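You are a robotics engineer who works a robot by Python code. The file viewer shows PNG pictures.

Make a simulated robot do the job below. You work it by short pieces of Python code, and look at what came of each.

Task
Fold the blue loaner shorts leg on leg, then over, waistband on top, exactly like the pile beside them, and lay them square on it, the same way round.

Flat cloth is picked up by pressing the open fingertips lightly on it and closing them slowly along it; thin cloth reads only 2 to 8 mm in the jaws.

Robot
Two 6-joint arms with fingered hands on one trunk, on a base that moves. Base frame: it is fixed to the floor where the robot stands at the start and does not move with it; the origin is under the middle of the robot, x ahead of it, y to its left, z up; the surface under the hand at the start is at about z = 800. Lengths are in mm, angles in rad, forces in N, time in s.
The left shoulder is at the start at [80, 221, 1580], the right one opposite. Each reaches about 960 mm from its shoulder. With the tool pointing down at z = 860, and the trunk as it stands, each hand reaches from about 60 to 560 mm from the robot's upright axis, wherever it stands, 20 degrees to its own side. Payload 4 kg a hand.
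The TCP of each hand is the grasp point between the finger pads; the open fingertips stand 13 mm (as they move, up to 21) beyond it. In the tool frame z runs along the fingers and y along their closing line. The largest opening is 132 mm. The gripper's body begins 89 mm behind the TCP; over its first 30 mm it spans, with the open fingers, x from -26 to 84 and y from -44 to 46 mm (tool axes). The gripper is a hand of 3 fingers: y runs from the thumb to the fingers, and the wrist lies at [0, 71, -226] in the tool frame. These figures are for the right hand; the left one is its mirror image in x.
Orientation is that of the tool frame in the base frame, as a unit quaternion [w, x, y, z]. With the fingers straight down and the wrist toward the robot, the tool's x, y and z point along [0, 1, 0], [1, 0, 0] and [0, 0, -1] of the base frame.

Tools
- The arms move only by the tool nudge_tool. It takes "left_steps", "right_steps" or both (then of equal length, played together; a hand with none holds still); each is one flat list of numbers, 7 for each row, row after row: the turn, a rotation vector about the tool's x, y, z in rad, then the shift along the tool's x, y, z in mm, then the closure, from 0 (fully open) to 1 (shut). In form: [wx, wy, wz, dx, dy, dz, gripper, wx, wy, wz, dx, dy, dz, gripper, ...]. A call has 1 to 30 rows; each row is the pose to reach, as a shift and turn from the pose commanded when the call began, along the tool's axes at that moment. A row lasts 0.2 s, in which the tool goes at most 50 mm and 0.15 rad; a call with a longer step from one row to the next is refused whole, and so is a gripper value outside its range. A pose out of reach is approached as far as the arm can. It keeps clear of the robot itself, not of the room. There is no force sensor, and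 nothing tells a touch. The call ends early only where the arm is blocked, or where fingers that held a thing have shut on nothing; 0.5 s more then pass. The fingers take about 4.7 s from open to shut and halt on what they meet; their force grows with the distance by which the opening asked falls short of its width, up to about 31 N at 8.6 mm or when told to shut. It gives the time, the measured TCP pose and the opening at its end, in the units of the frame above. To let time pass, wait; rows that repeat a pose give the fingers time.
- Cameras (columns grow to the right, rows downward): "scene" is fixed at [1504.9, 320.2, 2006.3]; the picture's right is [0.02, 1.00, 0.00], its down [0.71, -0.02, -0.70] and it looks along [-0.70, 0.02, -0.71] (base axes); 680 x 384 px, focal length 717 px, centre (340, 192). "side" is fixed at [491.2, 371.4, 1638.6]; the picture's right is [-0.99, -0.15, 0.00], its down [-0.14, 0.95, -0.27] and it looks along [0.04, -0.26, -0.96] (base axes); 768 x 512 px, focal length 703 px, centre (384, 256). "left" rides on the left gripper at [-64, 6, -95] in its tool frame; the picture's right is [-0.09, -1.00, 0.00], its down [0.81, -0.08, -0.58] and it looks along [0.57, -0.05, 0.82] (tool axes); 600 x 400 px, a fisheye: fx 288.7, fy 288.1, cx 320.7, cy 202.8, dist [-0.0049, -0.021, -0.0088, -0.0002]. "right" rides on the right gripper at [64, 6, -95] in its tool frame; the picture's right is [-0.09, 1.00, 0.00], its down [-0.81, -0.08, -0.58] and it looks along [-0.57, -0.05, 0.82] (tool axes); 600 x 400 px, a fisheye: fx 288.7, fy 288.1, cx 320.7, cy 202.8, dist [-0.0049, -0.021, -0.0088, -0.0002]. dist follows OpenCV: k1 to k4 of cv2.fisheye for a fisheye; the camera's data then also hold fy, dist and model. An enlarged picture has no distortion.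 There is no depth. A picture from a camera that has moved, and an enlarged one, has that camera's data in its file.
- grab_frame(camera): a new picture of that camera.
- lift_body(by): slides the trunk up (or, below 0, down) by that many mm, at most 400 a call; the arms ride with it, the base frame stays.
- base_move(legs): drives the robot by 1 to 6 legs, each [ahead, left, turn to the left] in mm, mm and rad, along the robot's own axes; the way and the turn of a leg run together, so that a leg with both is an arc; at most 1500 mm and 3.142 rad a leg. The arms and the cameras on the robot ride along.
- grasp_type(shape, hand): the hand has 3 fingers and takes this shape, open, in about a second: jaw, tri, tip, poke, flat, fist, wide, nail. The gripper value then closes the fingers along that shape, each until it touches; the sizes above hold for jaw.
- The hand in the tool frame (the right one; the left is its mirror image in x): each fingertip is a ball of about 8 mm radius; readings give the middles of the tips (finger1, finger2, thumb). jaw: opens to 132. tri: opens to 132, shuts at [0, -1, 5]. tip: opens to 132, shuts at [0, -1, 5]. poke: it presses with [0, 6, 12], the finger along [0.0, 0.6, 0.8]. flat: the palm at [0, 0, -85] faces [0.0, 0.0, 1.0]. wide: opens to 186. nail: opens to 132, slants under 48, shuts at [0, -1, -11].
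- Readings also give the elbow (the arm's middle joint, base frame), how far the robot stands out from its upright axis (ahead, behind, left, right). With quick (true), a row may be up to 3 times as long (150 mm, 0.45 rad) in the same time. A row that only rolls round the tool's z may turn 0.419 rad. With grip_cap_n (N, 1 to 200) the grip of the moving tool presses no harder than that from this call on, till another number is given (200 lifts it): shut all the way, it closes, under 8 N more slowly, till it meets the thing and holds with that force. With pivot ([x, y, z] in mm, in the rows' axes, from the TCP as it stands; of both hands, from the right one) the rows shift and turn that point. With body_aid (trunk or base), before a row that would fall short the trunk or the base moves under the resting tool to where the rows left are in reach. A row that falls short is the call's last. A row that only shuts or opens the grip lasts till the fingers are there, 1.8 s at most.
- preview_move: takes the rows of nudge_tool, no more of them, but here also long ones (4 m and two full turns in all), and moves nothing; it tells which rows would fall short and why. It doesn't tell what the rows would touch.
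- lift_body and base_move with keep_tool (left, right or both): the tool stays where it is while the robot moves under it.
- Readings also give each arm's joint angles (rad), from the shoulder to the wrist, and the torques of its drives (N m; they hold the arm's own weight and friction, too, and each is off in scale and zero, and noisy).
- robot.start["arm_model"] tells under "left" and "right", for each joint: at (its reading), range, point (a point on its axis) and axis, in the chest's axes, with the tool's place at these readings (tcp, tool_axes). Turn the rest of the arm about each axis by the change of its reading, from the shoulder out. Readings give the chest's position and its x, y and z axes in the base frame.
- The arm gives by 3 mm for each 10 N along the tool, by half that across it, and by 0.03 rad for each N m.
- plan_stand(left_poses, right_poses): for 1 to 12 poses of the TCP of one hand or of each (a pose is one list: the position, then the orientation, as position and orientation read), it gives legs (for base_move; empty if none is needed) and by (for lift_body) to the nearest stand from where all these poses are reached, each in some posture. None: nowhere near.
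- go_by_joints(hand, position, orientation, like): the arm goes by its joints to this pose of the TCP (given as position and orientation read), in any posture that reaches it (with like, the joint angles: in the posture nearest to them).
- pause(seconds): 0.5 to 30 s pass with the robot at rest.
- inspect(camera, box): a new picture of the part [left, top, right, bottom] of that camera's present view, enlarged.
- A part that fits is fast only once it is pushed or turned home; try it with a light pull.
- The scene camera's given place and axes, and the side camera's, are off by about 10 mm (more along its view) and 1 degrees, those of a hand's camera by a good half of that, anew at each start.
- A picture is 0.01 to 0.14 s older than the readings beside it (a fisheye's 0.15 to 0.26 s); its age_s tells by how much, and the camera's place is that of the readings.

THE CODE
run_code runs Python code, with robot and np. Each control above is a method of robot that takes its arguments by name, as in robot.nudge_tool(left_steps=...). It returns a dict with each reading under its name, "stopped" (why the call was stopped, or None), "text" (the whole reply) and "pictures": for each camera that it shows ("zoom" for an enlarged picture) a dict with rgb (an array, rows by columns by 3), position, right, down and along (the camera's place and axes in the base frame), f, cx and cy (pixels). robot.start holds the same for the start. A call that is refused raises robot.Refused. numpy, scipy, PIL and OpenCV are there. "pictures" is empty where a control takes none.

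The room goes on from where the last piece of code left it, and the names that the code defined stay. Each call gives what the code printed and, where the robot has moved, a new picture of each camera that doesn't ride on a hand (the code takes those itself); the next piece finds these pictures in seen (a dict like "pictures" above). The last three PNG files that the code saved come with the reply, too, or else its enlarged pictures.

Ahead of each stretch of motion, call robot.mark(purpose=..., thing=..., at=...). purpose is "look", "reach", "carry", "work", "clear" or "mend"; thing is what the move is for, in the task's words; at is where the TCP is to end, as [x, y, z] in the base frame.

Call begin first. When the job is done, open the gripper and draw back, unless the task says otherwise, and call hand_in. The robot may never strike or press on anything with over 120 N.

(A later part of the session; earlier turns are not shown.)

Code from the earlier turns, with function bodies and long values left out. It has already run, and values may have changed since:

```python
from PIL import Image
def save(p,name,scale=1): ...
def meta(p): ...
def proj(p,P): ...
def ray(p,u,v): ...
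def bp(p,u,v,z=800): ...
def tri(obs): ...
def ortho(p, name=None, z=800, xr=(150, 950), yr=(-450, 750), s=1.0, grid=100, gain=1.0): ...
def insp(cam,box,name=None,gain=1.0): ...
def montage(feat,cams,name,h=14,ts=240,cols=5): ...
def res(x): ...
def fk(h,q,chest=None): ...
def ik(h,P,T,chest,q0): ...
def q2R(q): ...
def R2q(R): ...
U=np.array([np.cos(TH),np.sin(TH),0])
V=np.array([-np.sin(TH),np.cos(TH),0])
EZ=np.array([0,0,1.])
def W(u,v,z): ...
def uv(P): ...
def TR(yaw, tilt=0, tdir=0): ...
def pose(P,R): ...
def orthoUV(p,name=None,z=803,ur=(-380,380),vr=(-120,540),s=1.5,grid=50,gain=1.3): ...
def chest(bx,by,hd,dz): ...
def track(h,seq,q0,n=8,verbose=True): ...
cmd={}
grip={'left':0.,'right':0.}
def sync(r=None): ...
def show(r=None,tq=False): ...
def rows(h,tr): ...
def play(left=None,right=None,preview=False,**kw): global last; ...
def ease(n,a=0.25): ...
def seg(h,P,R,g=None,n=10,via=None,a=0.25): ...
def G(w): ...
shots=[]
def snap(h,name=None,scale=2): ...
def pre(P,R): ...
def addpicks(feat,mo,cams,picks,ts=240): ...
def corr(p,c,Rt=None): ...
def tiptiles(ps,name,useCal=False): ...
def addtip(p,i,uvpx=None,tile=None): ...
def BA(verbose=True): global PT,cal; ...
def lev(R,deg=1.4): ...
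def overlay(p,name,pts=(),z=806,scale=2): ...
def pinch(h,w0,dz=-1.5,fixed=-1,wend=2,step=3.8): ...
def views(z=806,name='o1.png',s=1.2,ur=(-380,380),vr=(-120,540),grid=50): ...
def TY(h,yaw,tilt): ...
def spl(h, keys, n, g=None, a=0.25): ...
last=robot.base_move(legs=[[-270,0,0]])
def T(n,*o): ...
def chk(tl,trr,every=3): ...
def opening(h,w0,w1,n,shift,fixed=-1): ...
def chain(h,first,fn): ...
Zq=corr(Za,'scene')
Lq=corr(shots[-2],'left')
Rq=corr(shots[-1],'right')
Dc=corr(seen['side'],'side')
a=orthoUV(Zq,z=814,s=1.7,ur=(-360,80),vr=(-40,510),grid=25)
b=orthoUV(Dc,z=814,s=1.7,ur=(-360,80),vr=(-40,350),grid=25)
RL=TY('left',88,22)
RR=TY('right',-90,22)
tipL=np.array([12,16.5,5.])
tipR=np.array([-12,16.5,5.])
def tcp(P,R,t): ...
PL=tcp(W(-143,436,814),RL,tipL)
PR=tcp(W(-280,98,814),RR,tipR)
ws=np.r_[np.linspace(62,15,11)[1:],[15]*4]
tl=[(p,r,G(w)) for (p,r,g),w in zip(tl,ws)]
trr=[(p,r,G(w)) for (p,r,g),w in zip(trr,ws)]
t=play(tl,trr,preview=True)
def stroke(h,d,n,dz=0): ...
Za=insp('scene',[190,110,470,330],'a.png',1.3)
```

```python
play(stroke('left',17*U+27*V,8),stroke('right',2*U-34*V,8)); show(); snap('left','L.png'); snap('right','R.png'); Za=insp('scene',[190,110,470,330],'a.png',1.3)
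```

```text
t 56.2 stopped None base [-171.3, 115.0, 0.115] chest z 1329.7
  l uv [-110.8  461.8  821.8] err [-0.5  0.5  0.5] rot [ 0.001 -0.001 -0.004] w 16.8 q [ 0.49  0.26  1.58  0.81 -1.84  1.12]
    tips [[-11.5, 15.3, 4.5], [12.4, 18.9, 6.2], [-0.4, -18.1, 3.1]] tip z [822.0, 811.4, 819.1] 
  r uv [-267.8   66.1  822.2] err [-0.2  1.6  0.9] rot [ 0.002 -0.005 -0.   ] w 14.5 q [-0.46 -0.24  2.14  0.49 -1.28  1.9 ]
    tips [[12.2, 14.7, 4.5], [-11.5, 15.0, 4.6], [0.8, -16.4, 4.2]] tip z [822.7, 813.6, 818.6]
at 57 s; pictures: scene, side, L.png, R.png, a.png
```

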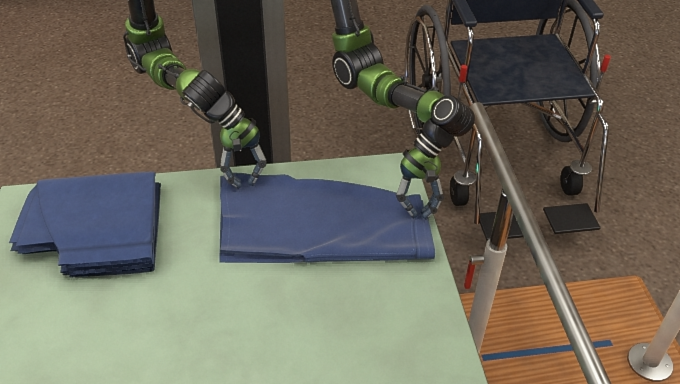

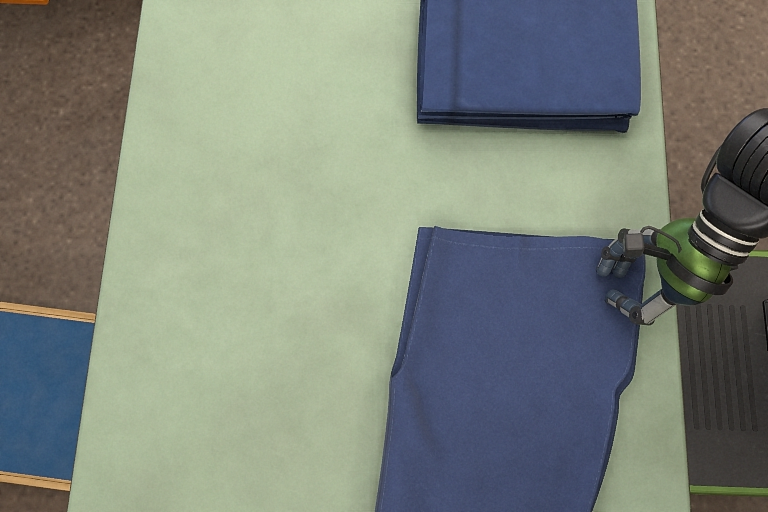

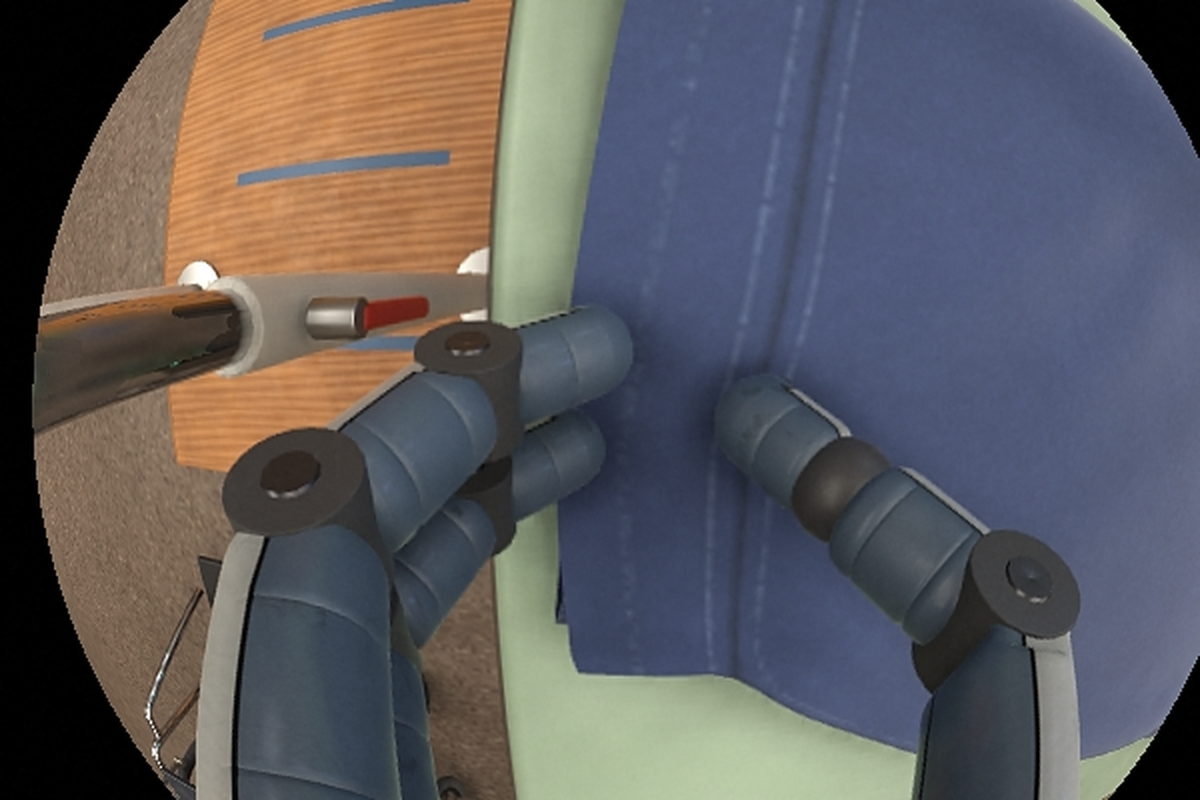

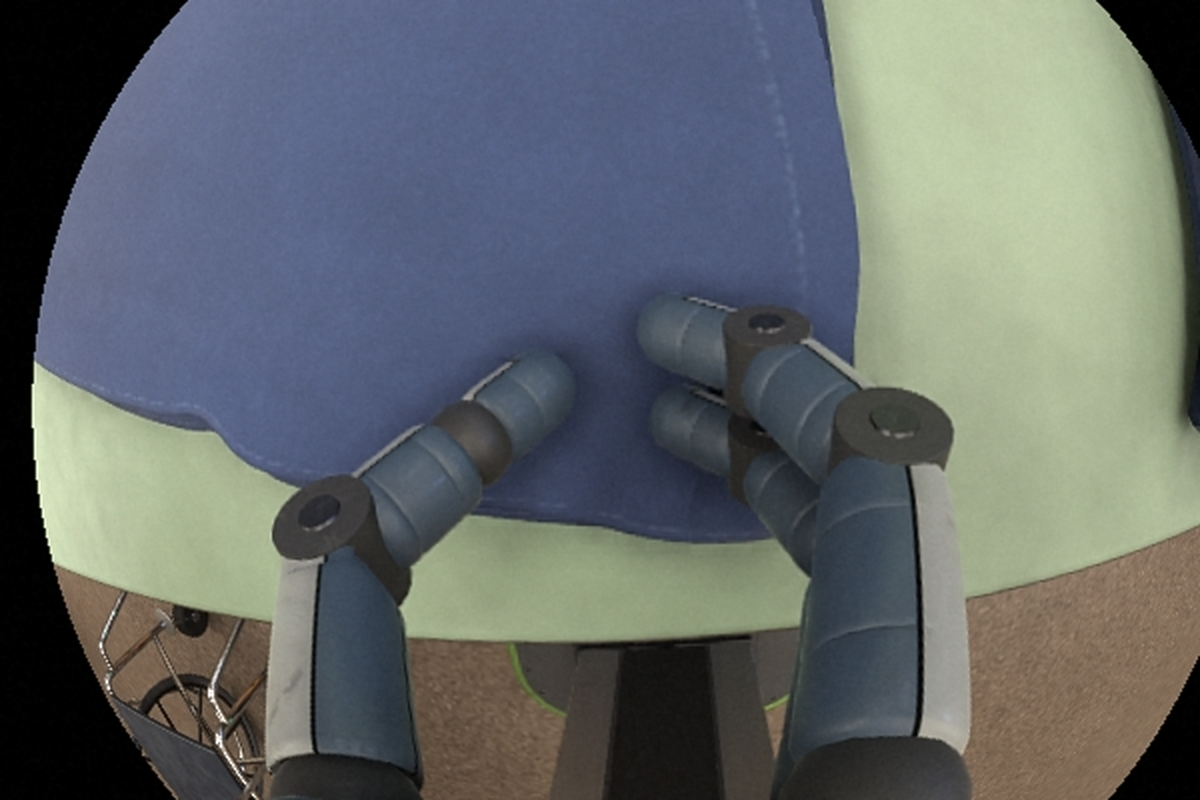

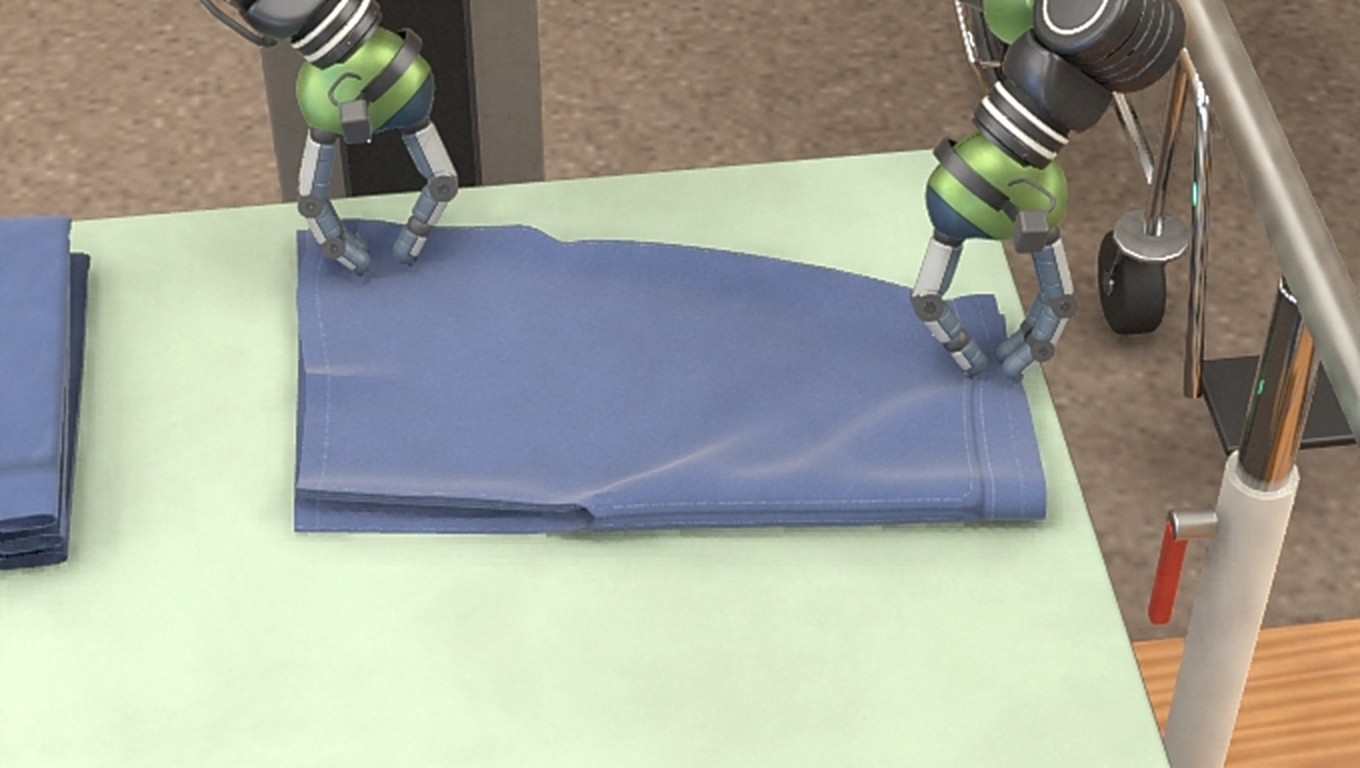

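```python
Zq=corr(Za,'scene'); Lq=corr(shots[-2],'left'); Dc=corr(seen['side'],'side')
a=orthoUV(Zq,z=812,s=1.7,ur=(-360,80),vr=(-40,510),grid=25); b=orthoUV(Lq,z=808,s=2.5,ur=(-220,79),vr=(360,520),grid=20); Image.fromarray(np.hstack([a[:747],b[:747]])).save('o1.png')
Zs=insp('side',[400,0,670,150]); Zt=insp('scene',[0,160,180,290])
a=orthoUV(corr(Zt,'scene'),z=845,s=2,ur=(-350,20),vr=(-470,-100),grid=25); b=orthoUV(corr(Zs,'side'),z=845,s=2,ur=(-350,20),vr=(-470,-100),grid=25); Image.fromarray(np.hstack([a,b])).save('o2.png')
B=(-171.4,115,6.6,-250)
for tl_ in(30,45):
    sL=[('s',-111,462,822,88,0,90,*B),('pinch',-88,445,815,87,0,90,*B),('up',-95,330,950,87,12,87,*B),('apex',-100,215,980,87,tl_*.7,87,*B),('rel',-110,30,845,87,tl_,87,*B)]
    track('left',sL,last['left_joint angles'])
```

```text
l pinch    err 1.6 [ 0.38  0.52  1.21  0.69 -1.96  1.34] elb [  77.  446. 1024.] min 1015 wr [ 380.  609. 1040.]
l up       err 44.2 [ 0.07  0.46  1.65  0.56 -2.01  1.76] elb [  82.  380. 1012.] min 1011 wr [ 388.  438. 1158.]
l apex     err 43.8 [-0.22  0.52  1.66  0.36 -2.01  1.96] elb [ 101.  320. 1024.] min 1012 wr [ 401.  288. 1189.]
l rel      err 26.7 [-0.59  0.64  1.11  0.15 -1.66  2.13] elb [ 109.  228. 1051.] min 1025 wr [ 415.   72. 1076.]
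l pinch    err 1.6 [ 0.38  0.52  1.21  0.69 -1.96  1.34] elb [  77.  446. 1024.] min 1015 wr [ 380.  609. 1040.]
l up       err 44.2 [ 0.07  0.46  1.65  0.56 -2.01  1.76] elb [  82.  380. 1012.] min 1011 wr [ 388.  438. 1158.]
l apex     err 46.6 [-0.3   0.53  1.6   0.14 -2.01  1.92] elb [ 103.  301. 1027.] min 1012 wr [ 407.  244. 1179.]
l rel      err 31.7 [-0.67  0.76  0.83 -0.07 -1.64  2.18] elb [ 127.  194. 1084.] min 1029 wr [ 419.   14. 1054.]
at 57 s; pictures: o1.png, o2.png
```

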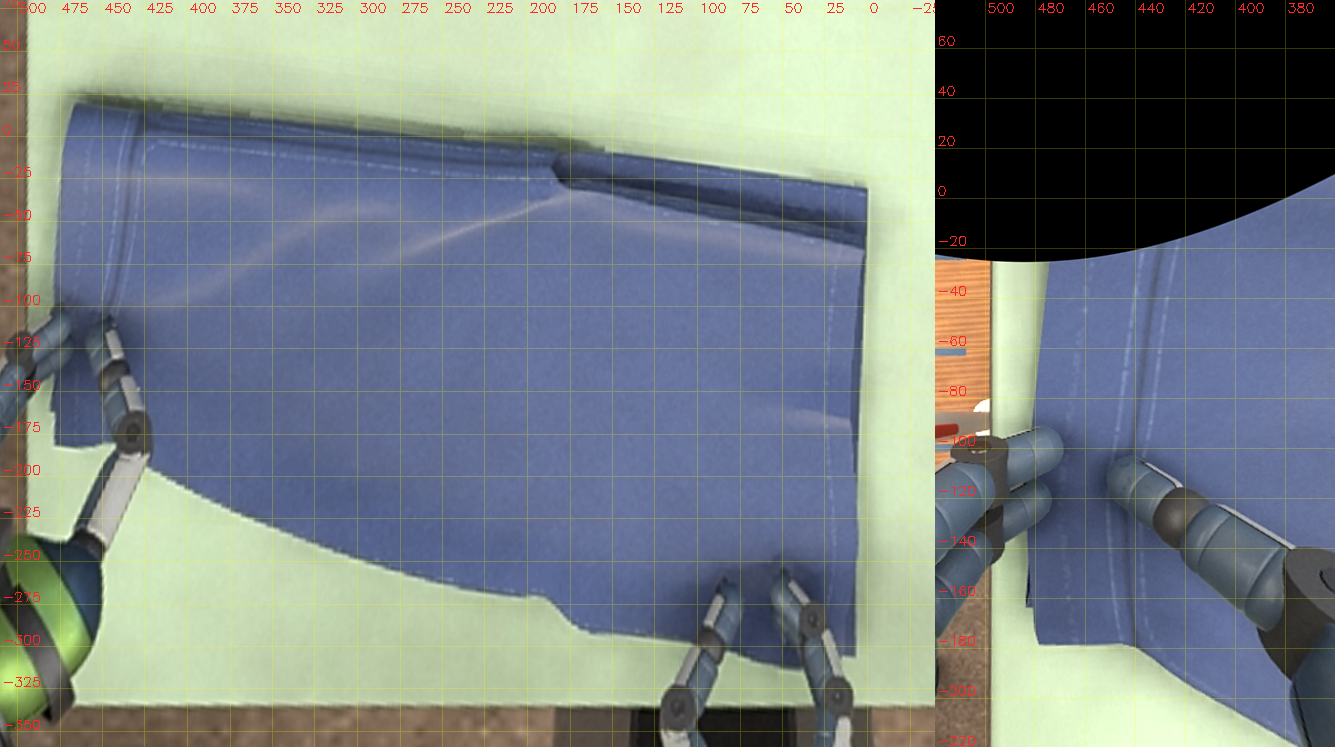

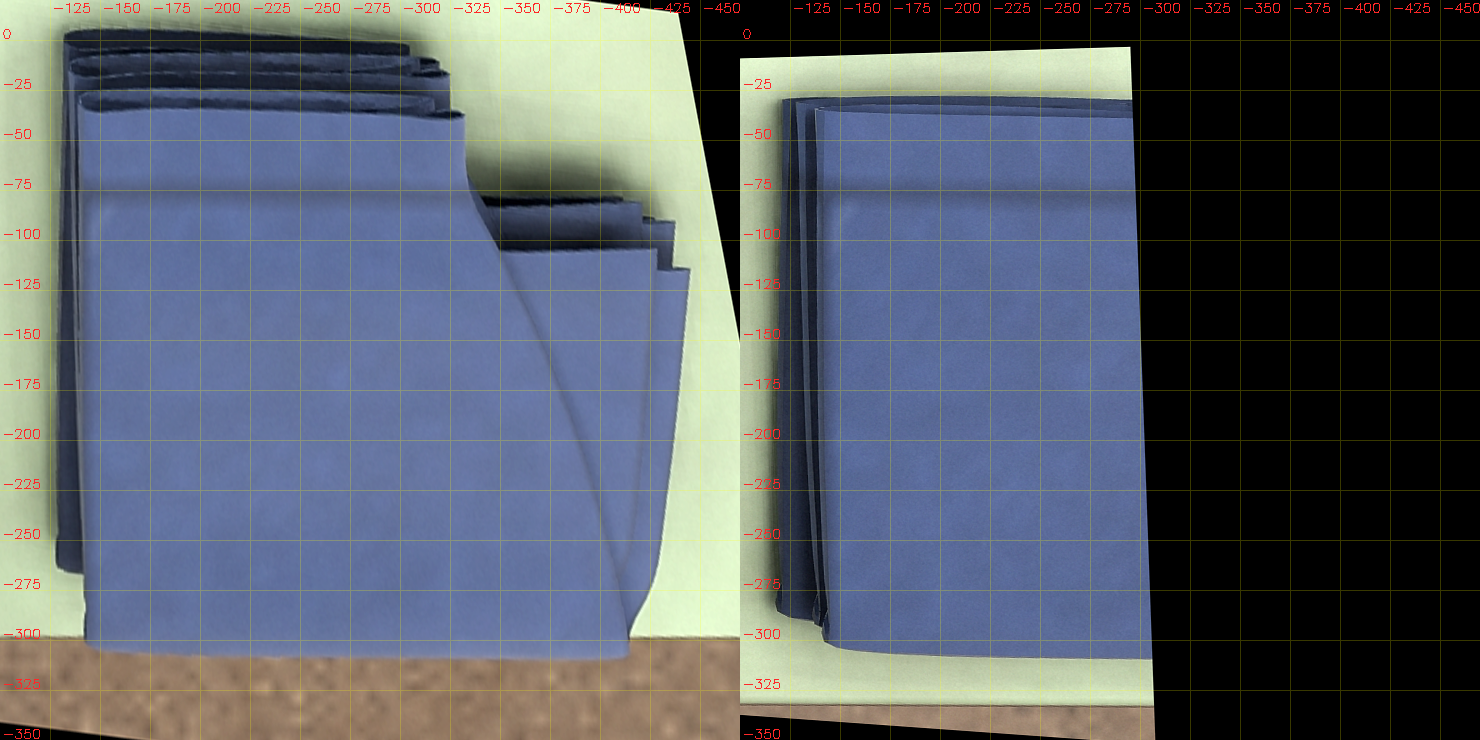

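```python
for nm,B in [('up110',(-171.4,115,6.6,-140)),('fwd100 up180',(-72,126,6.6,-70)),('fwd130 up230',(-42,130,6.6,-20))]:
    print(nm)
    tl_=40
    sL=[('s',-111,462,850,88,10,0,*B),('pinch',-88,445,815,87,0,90,*B),('up',-95,330,945,87,15,87,*B),('apex',-100,215,975,87,tl_*.7,87,*B),('dn',-105,120,920,87,tl_*.9,87,*B),('rel',-110,30,845,87,tl_,87,*B),
        ('free',-80,60,950,87,10,87,*B),('fold',-50,190,820,87,0,87,*B)]
    track('left',sL,last['left_joint angles'])
    track('right',[('s',-330,130,900,-90,20,0,*B),('fold',-240,200,820,-93,0,0,*B)],last['right_joint angles'])
```

```text
up110
l pinch    err 0.0 [ 0.38  0.57  0.79  0.63 -1.68  1.11] elb [  91.  454. 1147.] min 1106 wr [ 380.  609. 1040.]
l up       err 0.0 [ 0.06  0.39  1.5   0.46 -1.91  1.61] elb [  59.  374. 1109.] min 1109 wr [ 391.  433. 1181.]
l apex     err 0.0 [-0.26  0.44  1.51  0.22 -1.9   1.86] elb [  75.  314. 1117.] min 1108 wr [ 403.  265. 1207.]
l dn       err 0.0 [-0.48  0.53  1.18  0.07 -1.68  2.01] elb [  90.  263. 1136.] min 1118 wr [ 411.  138. 1144.]
l rel      err 2.3 [-0.64  0.92  0.21  0.   -1.13  2.16] elb [ 161.  181. 1244.] min 1140 wr [ 416.   34. 1064.]
l free     err 0.0 [-0.39  0.56  1.23  0.49 -1.6   1.98] elb [ 107.  280. 1144.] min 1144 wr [ 436.  187. 1184.]
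l fold     err 0.0 [-0.08  0.57  0.81  0.71 -1.41  1.48] elb [ 119.  350. 1146.] min 1134 wr [ 448.  360. 1045.]
r fold     err 0.0 [-0.62  0.19  1.4   0.58 -1.17  2.13] elb [  14.  -24. 1079.] min 1063 wr [ 267.  206. 1046.]
fwd100 up180
l pinch    err 0.0 [ 0.46  0.31  1.    0.6  -1.68  1.02] elb [ 110.  435. 1165.] min 1144 wr [ 380.  609. 1040.]
l up       err 0.0 [ 0.08  0.09  1.7   0.45 -1.83  1.56] elb [  55.  368. 1141.] min 1141 wr [ 391.  433. 1181.]
l apex     err 0.0 [-0.32  0.14  1.72  0.21 -1.8   1.9 ] elb [  72.  335. 1144.] min 1140 wr [ 403.  265. 1207.]
l dn       err 0.0 [-0.58  0.27  1.37  0.06 -1.6   2.11] elb [ 104.  293. 1159.] min 1145 wr [ 411.  138. 1144.]
l rel      err 0.0 [-0.75  0.55  0.68  0.   -1.23  2.27] elb [ 168.  217. 1212.] min 1162 wr [ 418.   33. 1063.]
l free     err 0.0 [-0.47  0.28  1.47  0.48 -1.53  2.02] elb [ 114.  306. 1160.] min 1160 wr [ 436.  187. 1184.]
l fold     err 0.0 [-0.1   0.28  1.06  0.72 -1.36  1.46] elb [ 124.  356. 1161.] min 1154 wr [ 448.  360. 1045.]
r fold     err 0.0 [-0.78  0.01  1.41  0.57 -0.95  2.18] elb [  60.  -53. 1135.] min 1133 wr [ 267.  206. 1046.]
fwd130 up230
l pinch    err 0.0 [ 0.49  0.3   0.85  0.59 -1.56  0.91] elb [ 134.  441. 1213.] min 1192 wr [ 380.  609. 1040.]
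l up       err 0.0 [ 0.08  0.01  1.66  0.44 -1.71  1.49] elb [  53.  366. 1186.] min 1186 wr [ 391.  433. 1181.]
l apex     err 0.0 [-0.35  0.05  1.69  0.2  -1.67  1.9 ] elb [  69.  345. 1188.] min 1185 wr [ 403.  265. 1207.]
l dn       err 0.0 [-0.62  0.21  1.3   0.06 -1.48  2.14] elb [ 114.  302. 1201.] min 1188 wr [ 411.  138. 1144.]
l rel      err 0.0 [-0.79  0.63  0.37  0.   -1.    2.31] elb [ 209.  200. 1280.] min 1205 wr [ 418.   33. 1063.]
l free     err 0.0 [-0.5   0.2   1.43  0.48 -1.41  2.  ] elb [ 117.  316. 1201.] min 1201 wr [ 436.  187. 1184.]
l fold     err 0.0 [-0.11  0.25  0.94  0.74 -1.25  1.37] elb [ 144.  358. 1207.] min 1198 wr [ 448.  360. 1045.]
r fold     err 0.0 [-0.84 -0.    1.26  0.61 -0.79  2.13] elb [  86.  -51. 1185.] min 1183 wr [ 267.  206. 1046.]
at 57 s; pictures: none, as the robot has not moved
```

```python
PL=W(-89,446.6,836)
robot.mark(purpose='reach',thing='waistband of the blue loaner shorts',at=[float(a) for a in W(-89,446.6,815)])
last=robot.lift_body(by=95); sync()
RL=lev(TR(86),-1.7)
tl=seg('left',PL,RL,G(66),n=10,via=W(-92,448,900)); trr=seg('right',W(-345,130,915),TY('right',-92,22),G(66),n=10)
chk(tl,trr); t=play(tl,trr,preview=True); print(t[:100])
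if t.startswith('every'):
    play(tl,trr); show(); L6=snap('left'); overlay(L6,'L.png',z=803); Za=insp('scene',[190,110,470,330],'a.png',1.3)
    orthoUV(corr(L6,'left'),'o1.png',z=807,ur=(-200,30),vr=(360,520),s=4,grid=10)
```

```text
left err 0.0 min [ 0.38  0.28  0.9   0.66 -1.86  1.12] max [ 0.49  0.57  1.55  0.8  -1.79  1.19] step 0.12 elbow [-395.7  397.1 1129.8] zmin 1075 wrist [ -83.6  523.8 1059.3]
right err 0.0 min [-0.82 -0.29  2.12  0.22 -1.28  1.9 ] max [-0.46 -0.23  2.18  0.49 -1.14  2.28] step 0.06 elbow [-660.4 -185.5 1054.2] zmin 1050 wrist [-432.    62.3 1124.2]
every row is in reach
left fingertips at the last pose, as now bent (base frame): [[394.0, 556.0, 83
t 62.3 stopped None base [-171.4, 115.0, 0.115] chest z 1424.1
  l uv [-88.9 446.6 837.6] err [ 0.2 -0.   1.6] rot [-0.002 -0.003  0.005] w 65.7 q [ 0.39  0.55  0.96  0.67 -1.81  1.18]
    tips [[-11.9, 40.6, 4.8], [12.2, 41.0, 5.0], [0.0, -43.0, 4.2]] tip z [831.5, 831.2, 834.8] 
  r uv [-345.2  129.2  916.3] err [-0.1 -0.8  1.3] rot [ 0.001 -0.003 -0.004] w 65.3 q [-0.84 -0.3   2.19  0.21 -1.13  2.29]
    tips [[11.5, 41.1, 5.3], [-12.0, 41.4, 5.6], [0.0, -41.3, 4.0]] tip z [915.7, 906.6, 912.6]
at 62 s; pictures: scene, side, L.png, a.png, o1.png
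```

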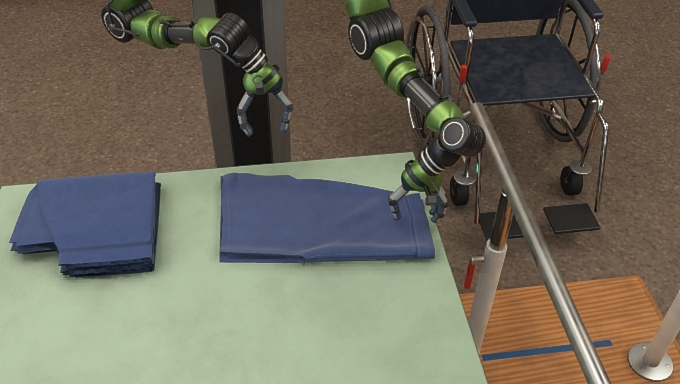

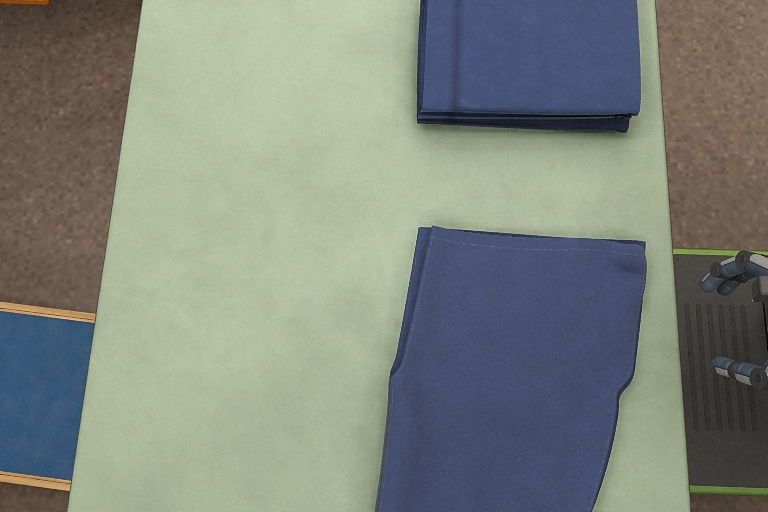

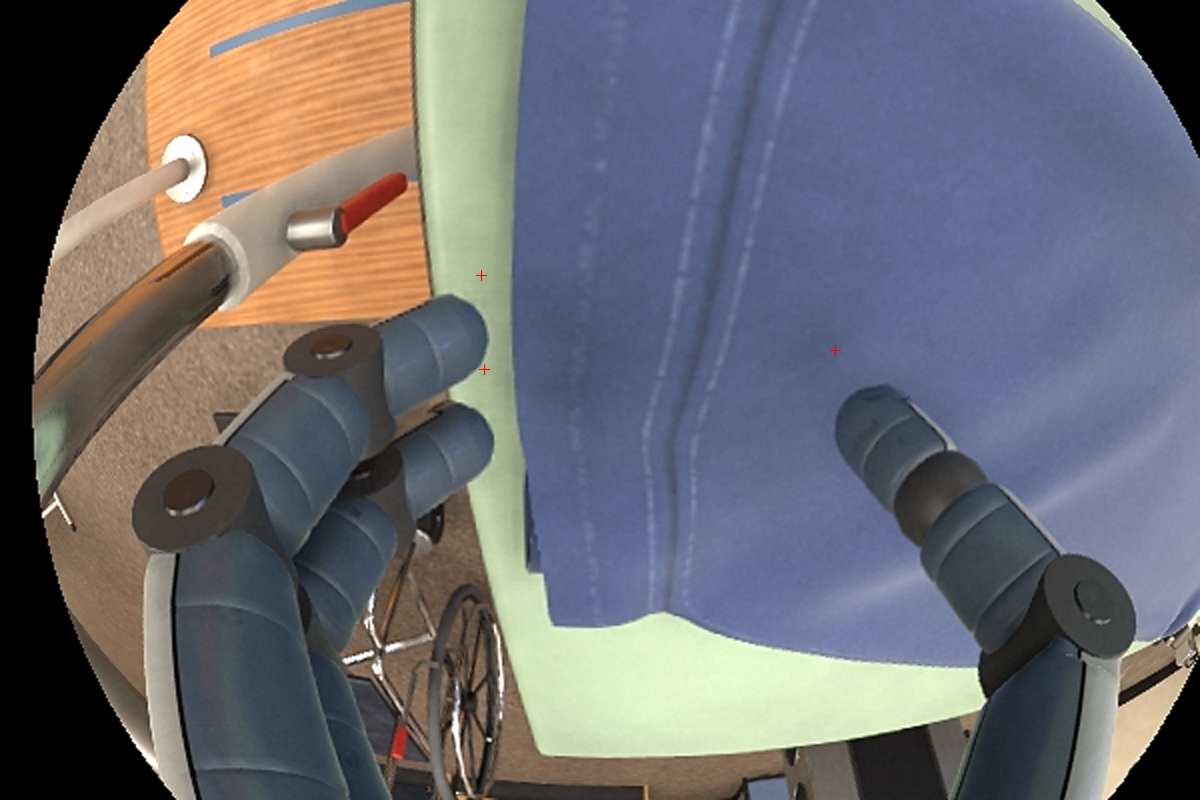

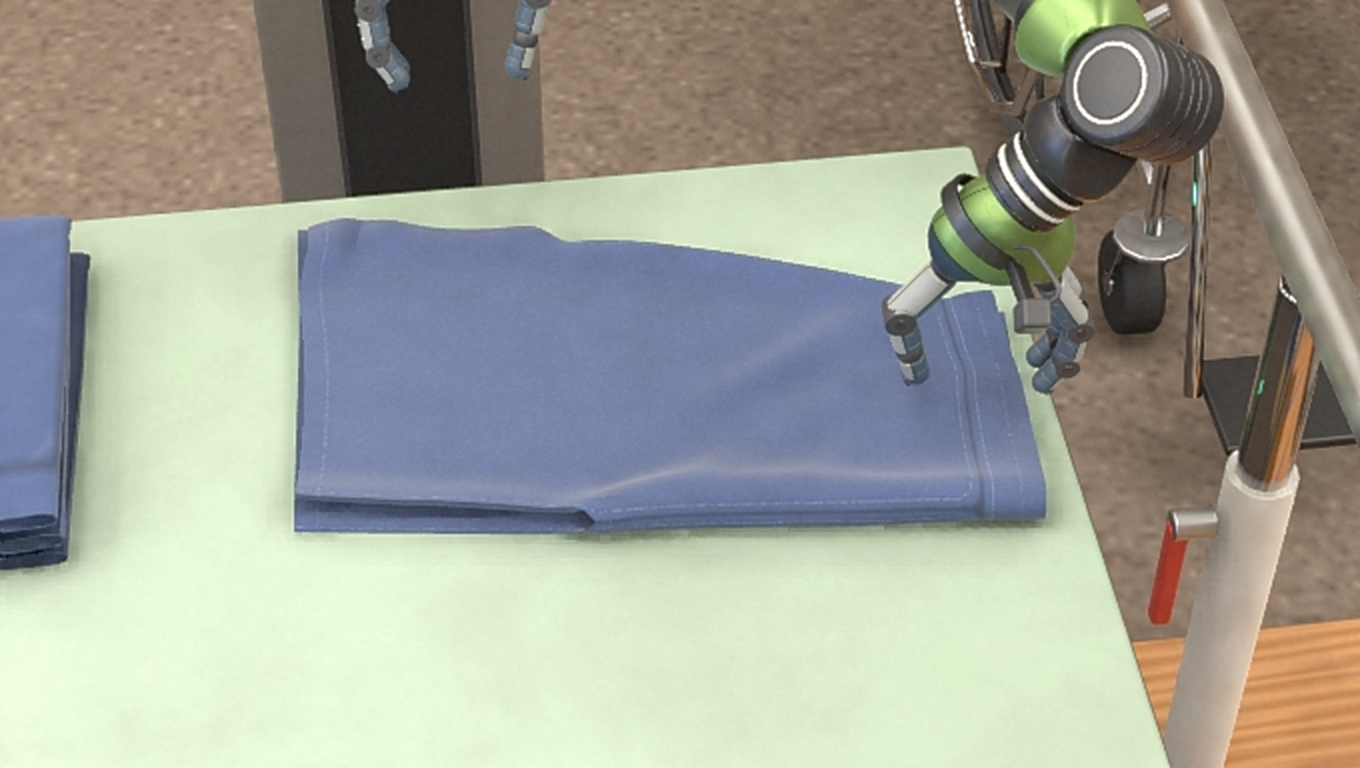

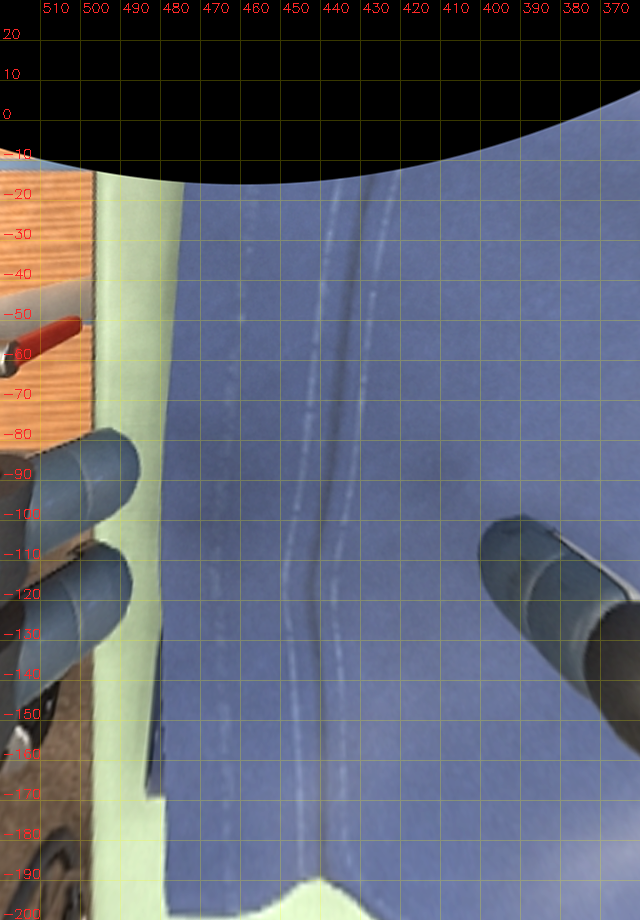

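```python
sync()
PL=W(-89,446,813.5)
play(left=seg('left',PL,RL,n=5)); show(tq=True)
def pinch2(h,P0,yaw,w0,th0,th1,dz=-1.5,fixed=-1,wend=4,step=3.8):
    # th: lean about tool x in deg, + lowers the finger side
    y=TR(yaw)[:,1]; out=[]; n=int((w0-13)//step)
    ws=[(w,G(w)) for w in np.linspace(w0,13,n+1)[1:]]+[((13+wend)/2,1.),(wend,1.),(wend,1.)]
    for w,g in ws:
        f=(w0-w)/(w0-wend); out.append((P0+dz*EZ*f+fixed*y*(w0-w)/2,lev(TR(yaw),-(th0+(th1-th0)*min(1,f*1.6))),g))
    return out
robot.mark(purpose='work',thing='waistband of the blue loaner shorts',at=[float(a) for a in W(-91,415,815)])
tl=pinch2('left',PL,86,66,1.7,4.5)
play(left=tl[:7]); show(tq=True); snap('left','L.png'); Za=insp('scene',[350,170,460,280],'a.png',1.5)
```

```text
t 63.6 stopped None base [-171.4, 115.0, 0.115] chest z 1424.3
  l uv [-89.4 445.6 816. ] err [-0.3 -0.4  2.5] rot [-0.004  0.005 -0.003] w 65.3 q [ 0.38  0.58  0.84  0.65 -1.75  1.12]
    tips [[-11.9, 40.6, 4.8], [12.2, 41.0, 5.0], [0.0, -43.0, 4.2]] tip z [809.8, 809.7, 813.3] ('tq', [-0.34, 19.3, -0.33, 5.88, 0.11, 0.02, -0.04])
  r uv [-345.9  128.9  916.6] err [-0.6 -0.4  0.3] rot [ 0.     0.    -0.002] w 65.3 q [-0.84 -0.3   2.19  0.21 -1.13  2.29]
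    tips [[11.5, 41.1, 5.3], [-12.0, 41.4, 5.6], [0.0, -41.3, 4.0]] tip z [916.0, 906.8, 912.9] ('tq', [0.91, 5.77, -1.01, 7.75, 0.27, 0.6, -0.21])
t 65.5 stopped None base [-171.4, 115.0, 0.115] chest z 1424.2
  l uv [-90.1 431.  816.6] err [-0.  -0.8  3.8] rot [ 0.009  0.006 -0.005] w 38.9 q [ 0.37  0.56  0.85  0.68 -1.76  1.14]
    tips [[-12.8, 27.3, 5.7], [12.2, 27.0, 4.6], [-0.2, -31.6, 5.2]] tip z [809.3, 810.6, 813.2] ('tq', [0.24, 16.29, -0.16, 5.54, -0.34, 0.25, -0.11])
  r uv [-346.3  128.9  915.9] err [-1.  -0.4 -0.4] rot [ 0.     0.    -0.002] w 65.3 q [-0.84 -0.3   2.19  0.21 -1.13  2.29]
    tips [[11.5, 41.1, 5.3], [-12.0, 41.4, 5.6], [0.0, -41.3, 4.0]] tip z [915.3, 906.1, 912.2] ('tq', [1.12, 6.05, -0.63, 8.05, 0.18, 0.4, -0.09])
at 66 s; pictures: scene, side, L.png, a.png
```

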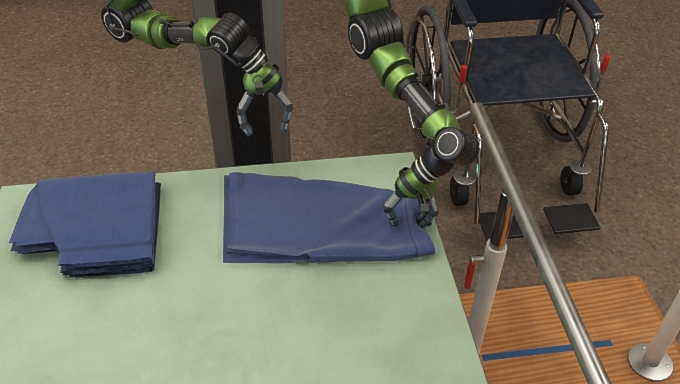

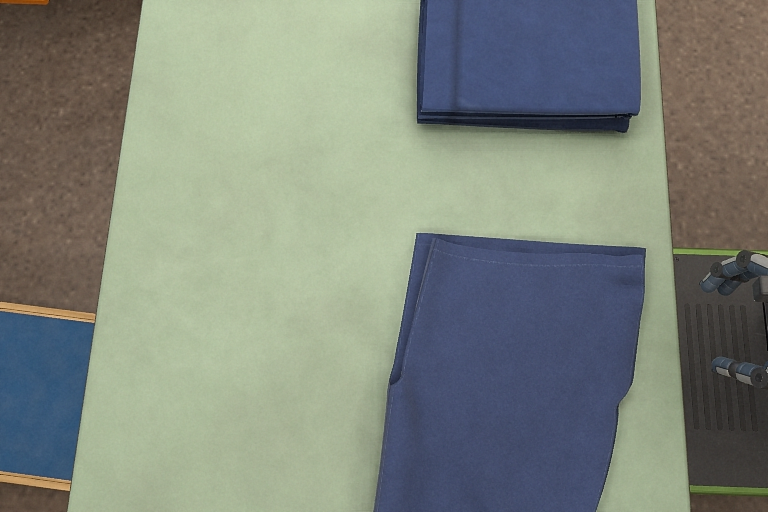

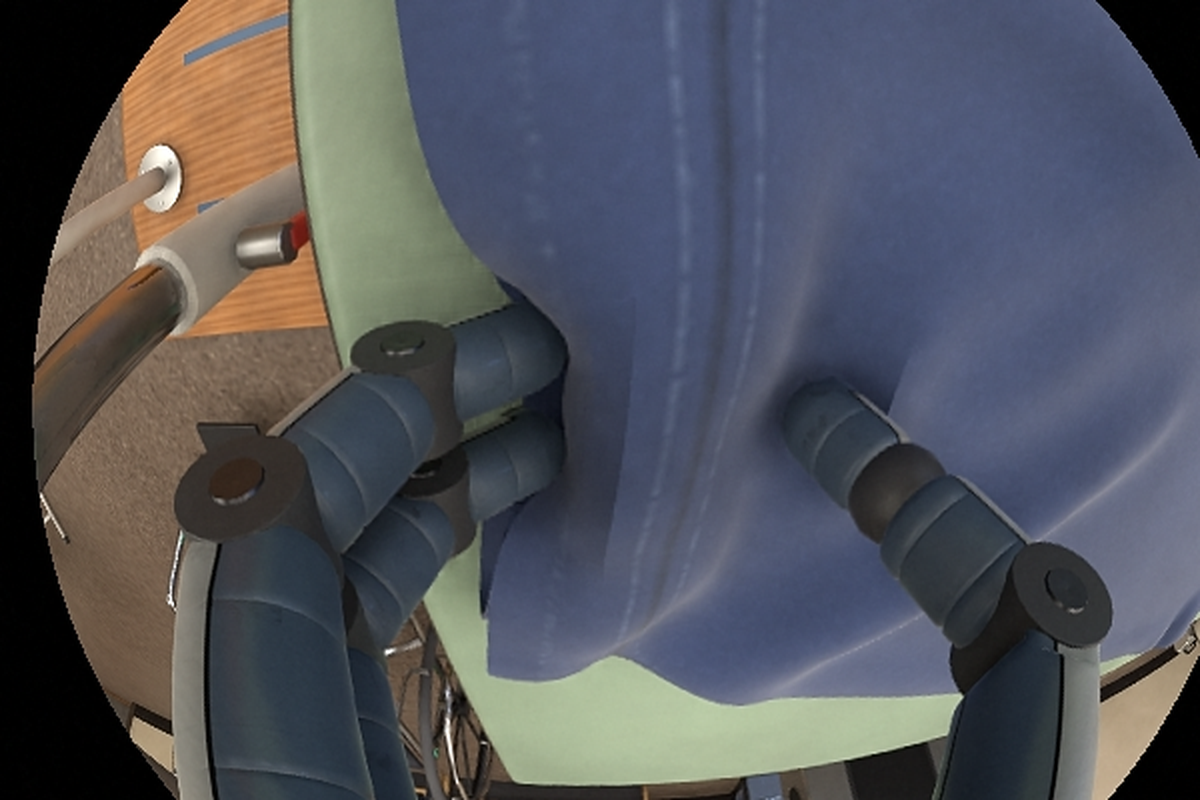

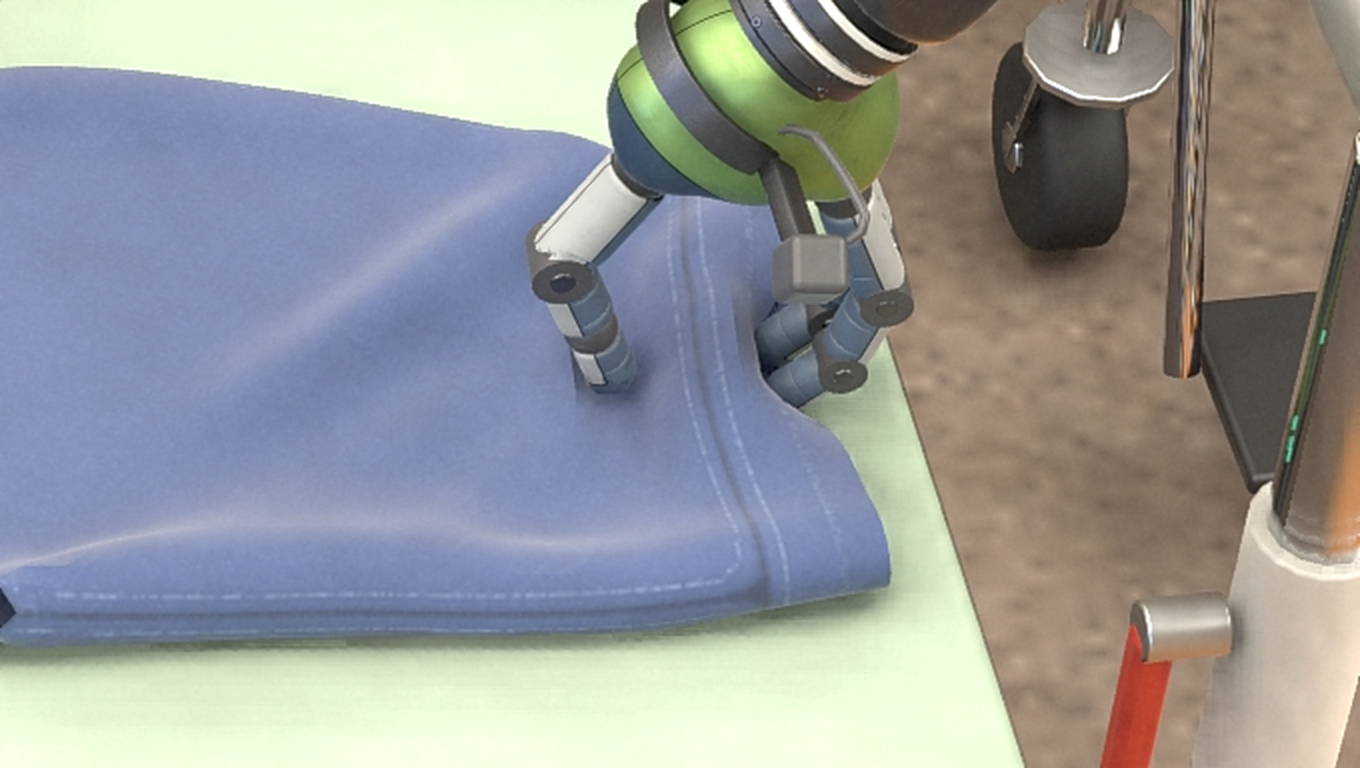

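```python
play(left=tl[7:]); show(tq=True); snap('left','L.png'); Za=insp('scene',[350,170,460,280],'a.png',1.5); views(z=810,s=1.5,ur=(-360,80),vr=(-60,510))
```

```text
t 67.6 stopped None base [-171.4, 115.0, 0.115] chest z 1424.1
  l uv [-92.  416.  814.3] err [-0.9  0.8  2.3] rot [ 0.004  0.006 -0.003] w 18.2 q [ 0.35  0.55  0.88  0.7  -1.76  1.16]
    tips [[-12.3, 11.5, 2.9], [12.1, 13.4, 3.1], [-0.9, -8.4, -1.3]] tip z [810.5, 810.3, 816.2] ('tq', [-1.88, 16.58, 0.06, 5.59, 0.67, -0.45, -0.02])
  r uv [-346.   129.6  915.9] err [-0.8  0.3 -0.4] rot [0. 0. 0.] w 65.3 q [-0.84 -0.3   2.19  0.21 -1.13  2.29]
    tips [[11.5, 41.1, 5.3], [-12.0, 41.4, 5.6], [0.0, -41.3, 4.0]] tip z [915.3, 906.2, 912.2] ('tq', [0.93, 5.31, -0.58, 7.96, 0.17, 0.53, -0.09])
at 68 s; pictures: scene, side, L.png, a.png, o1.png
```

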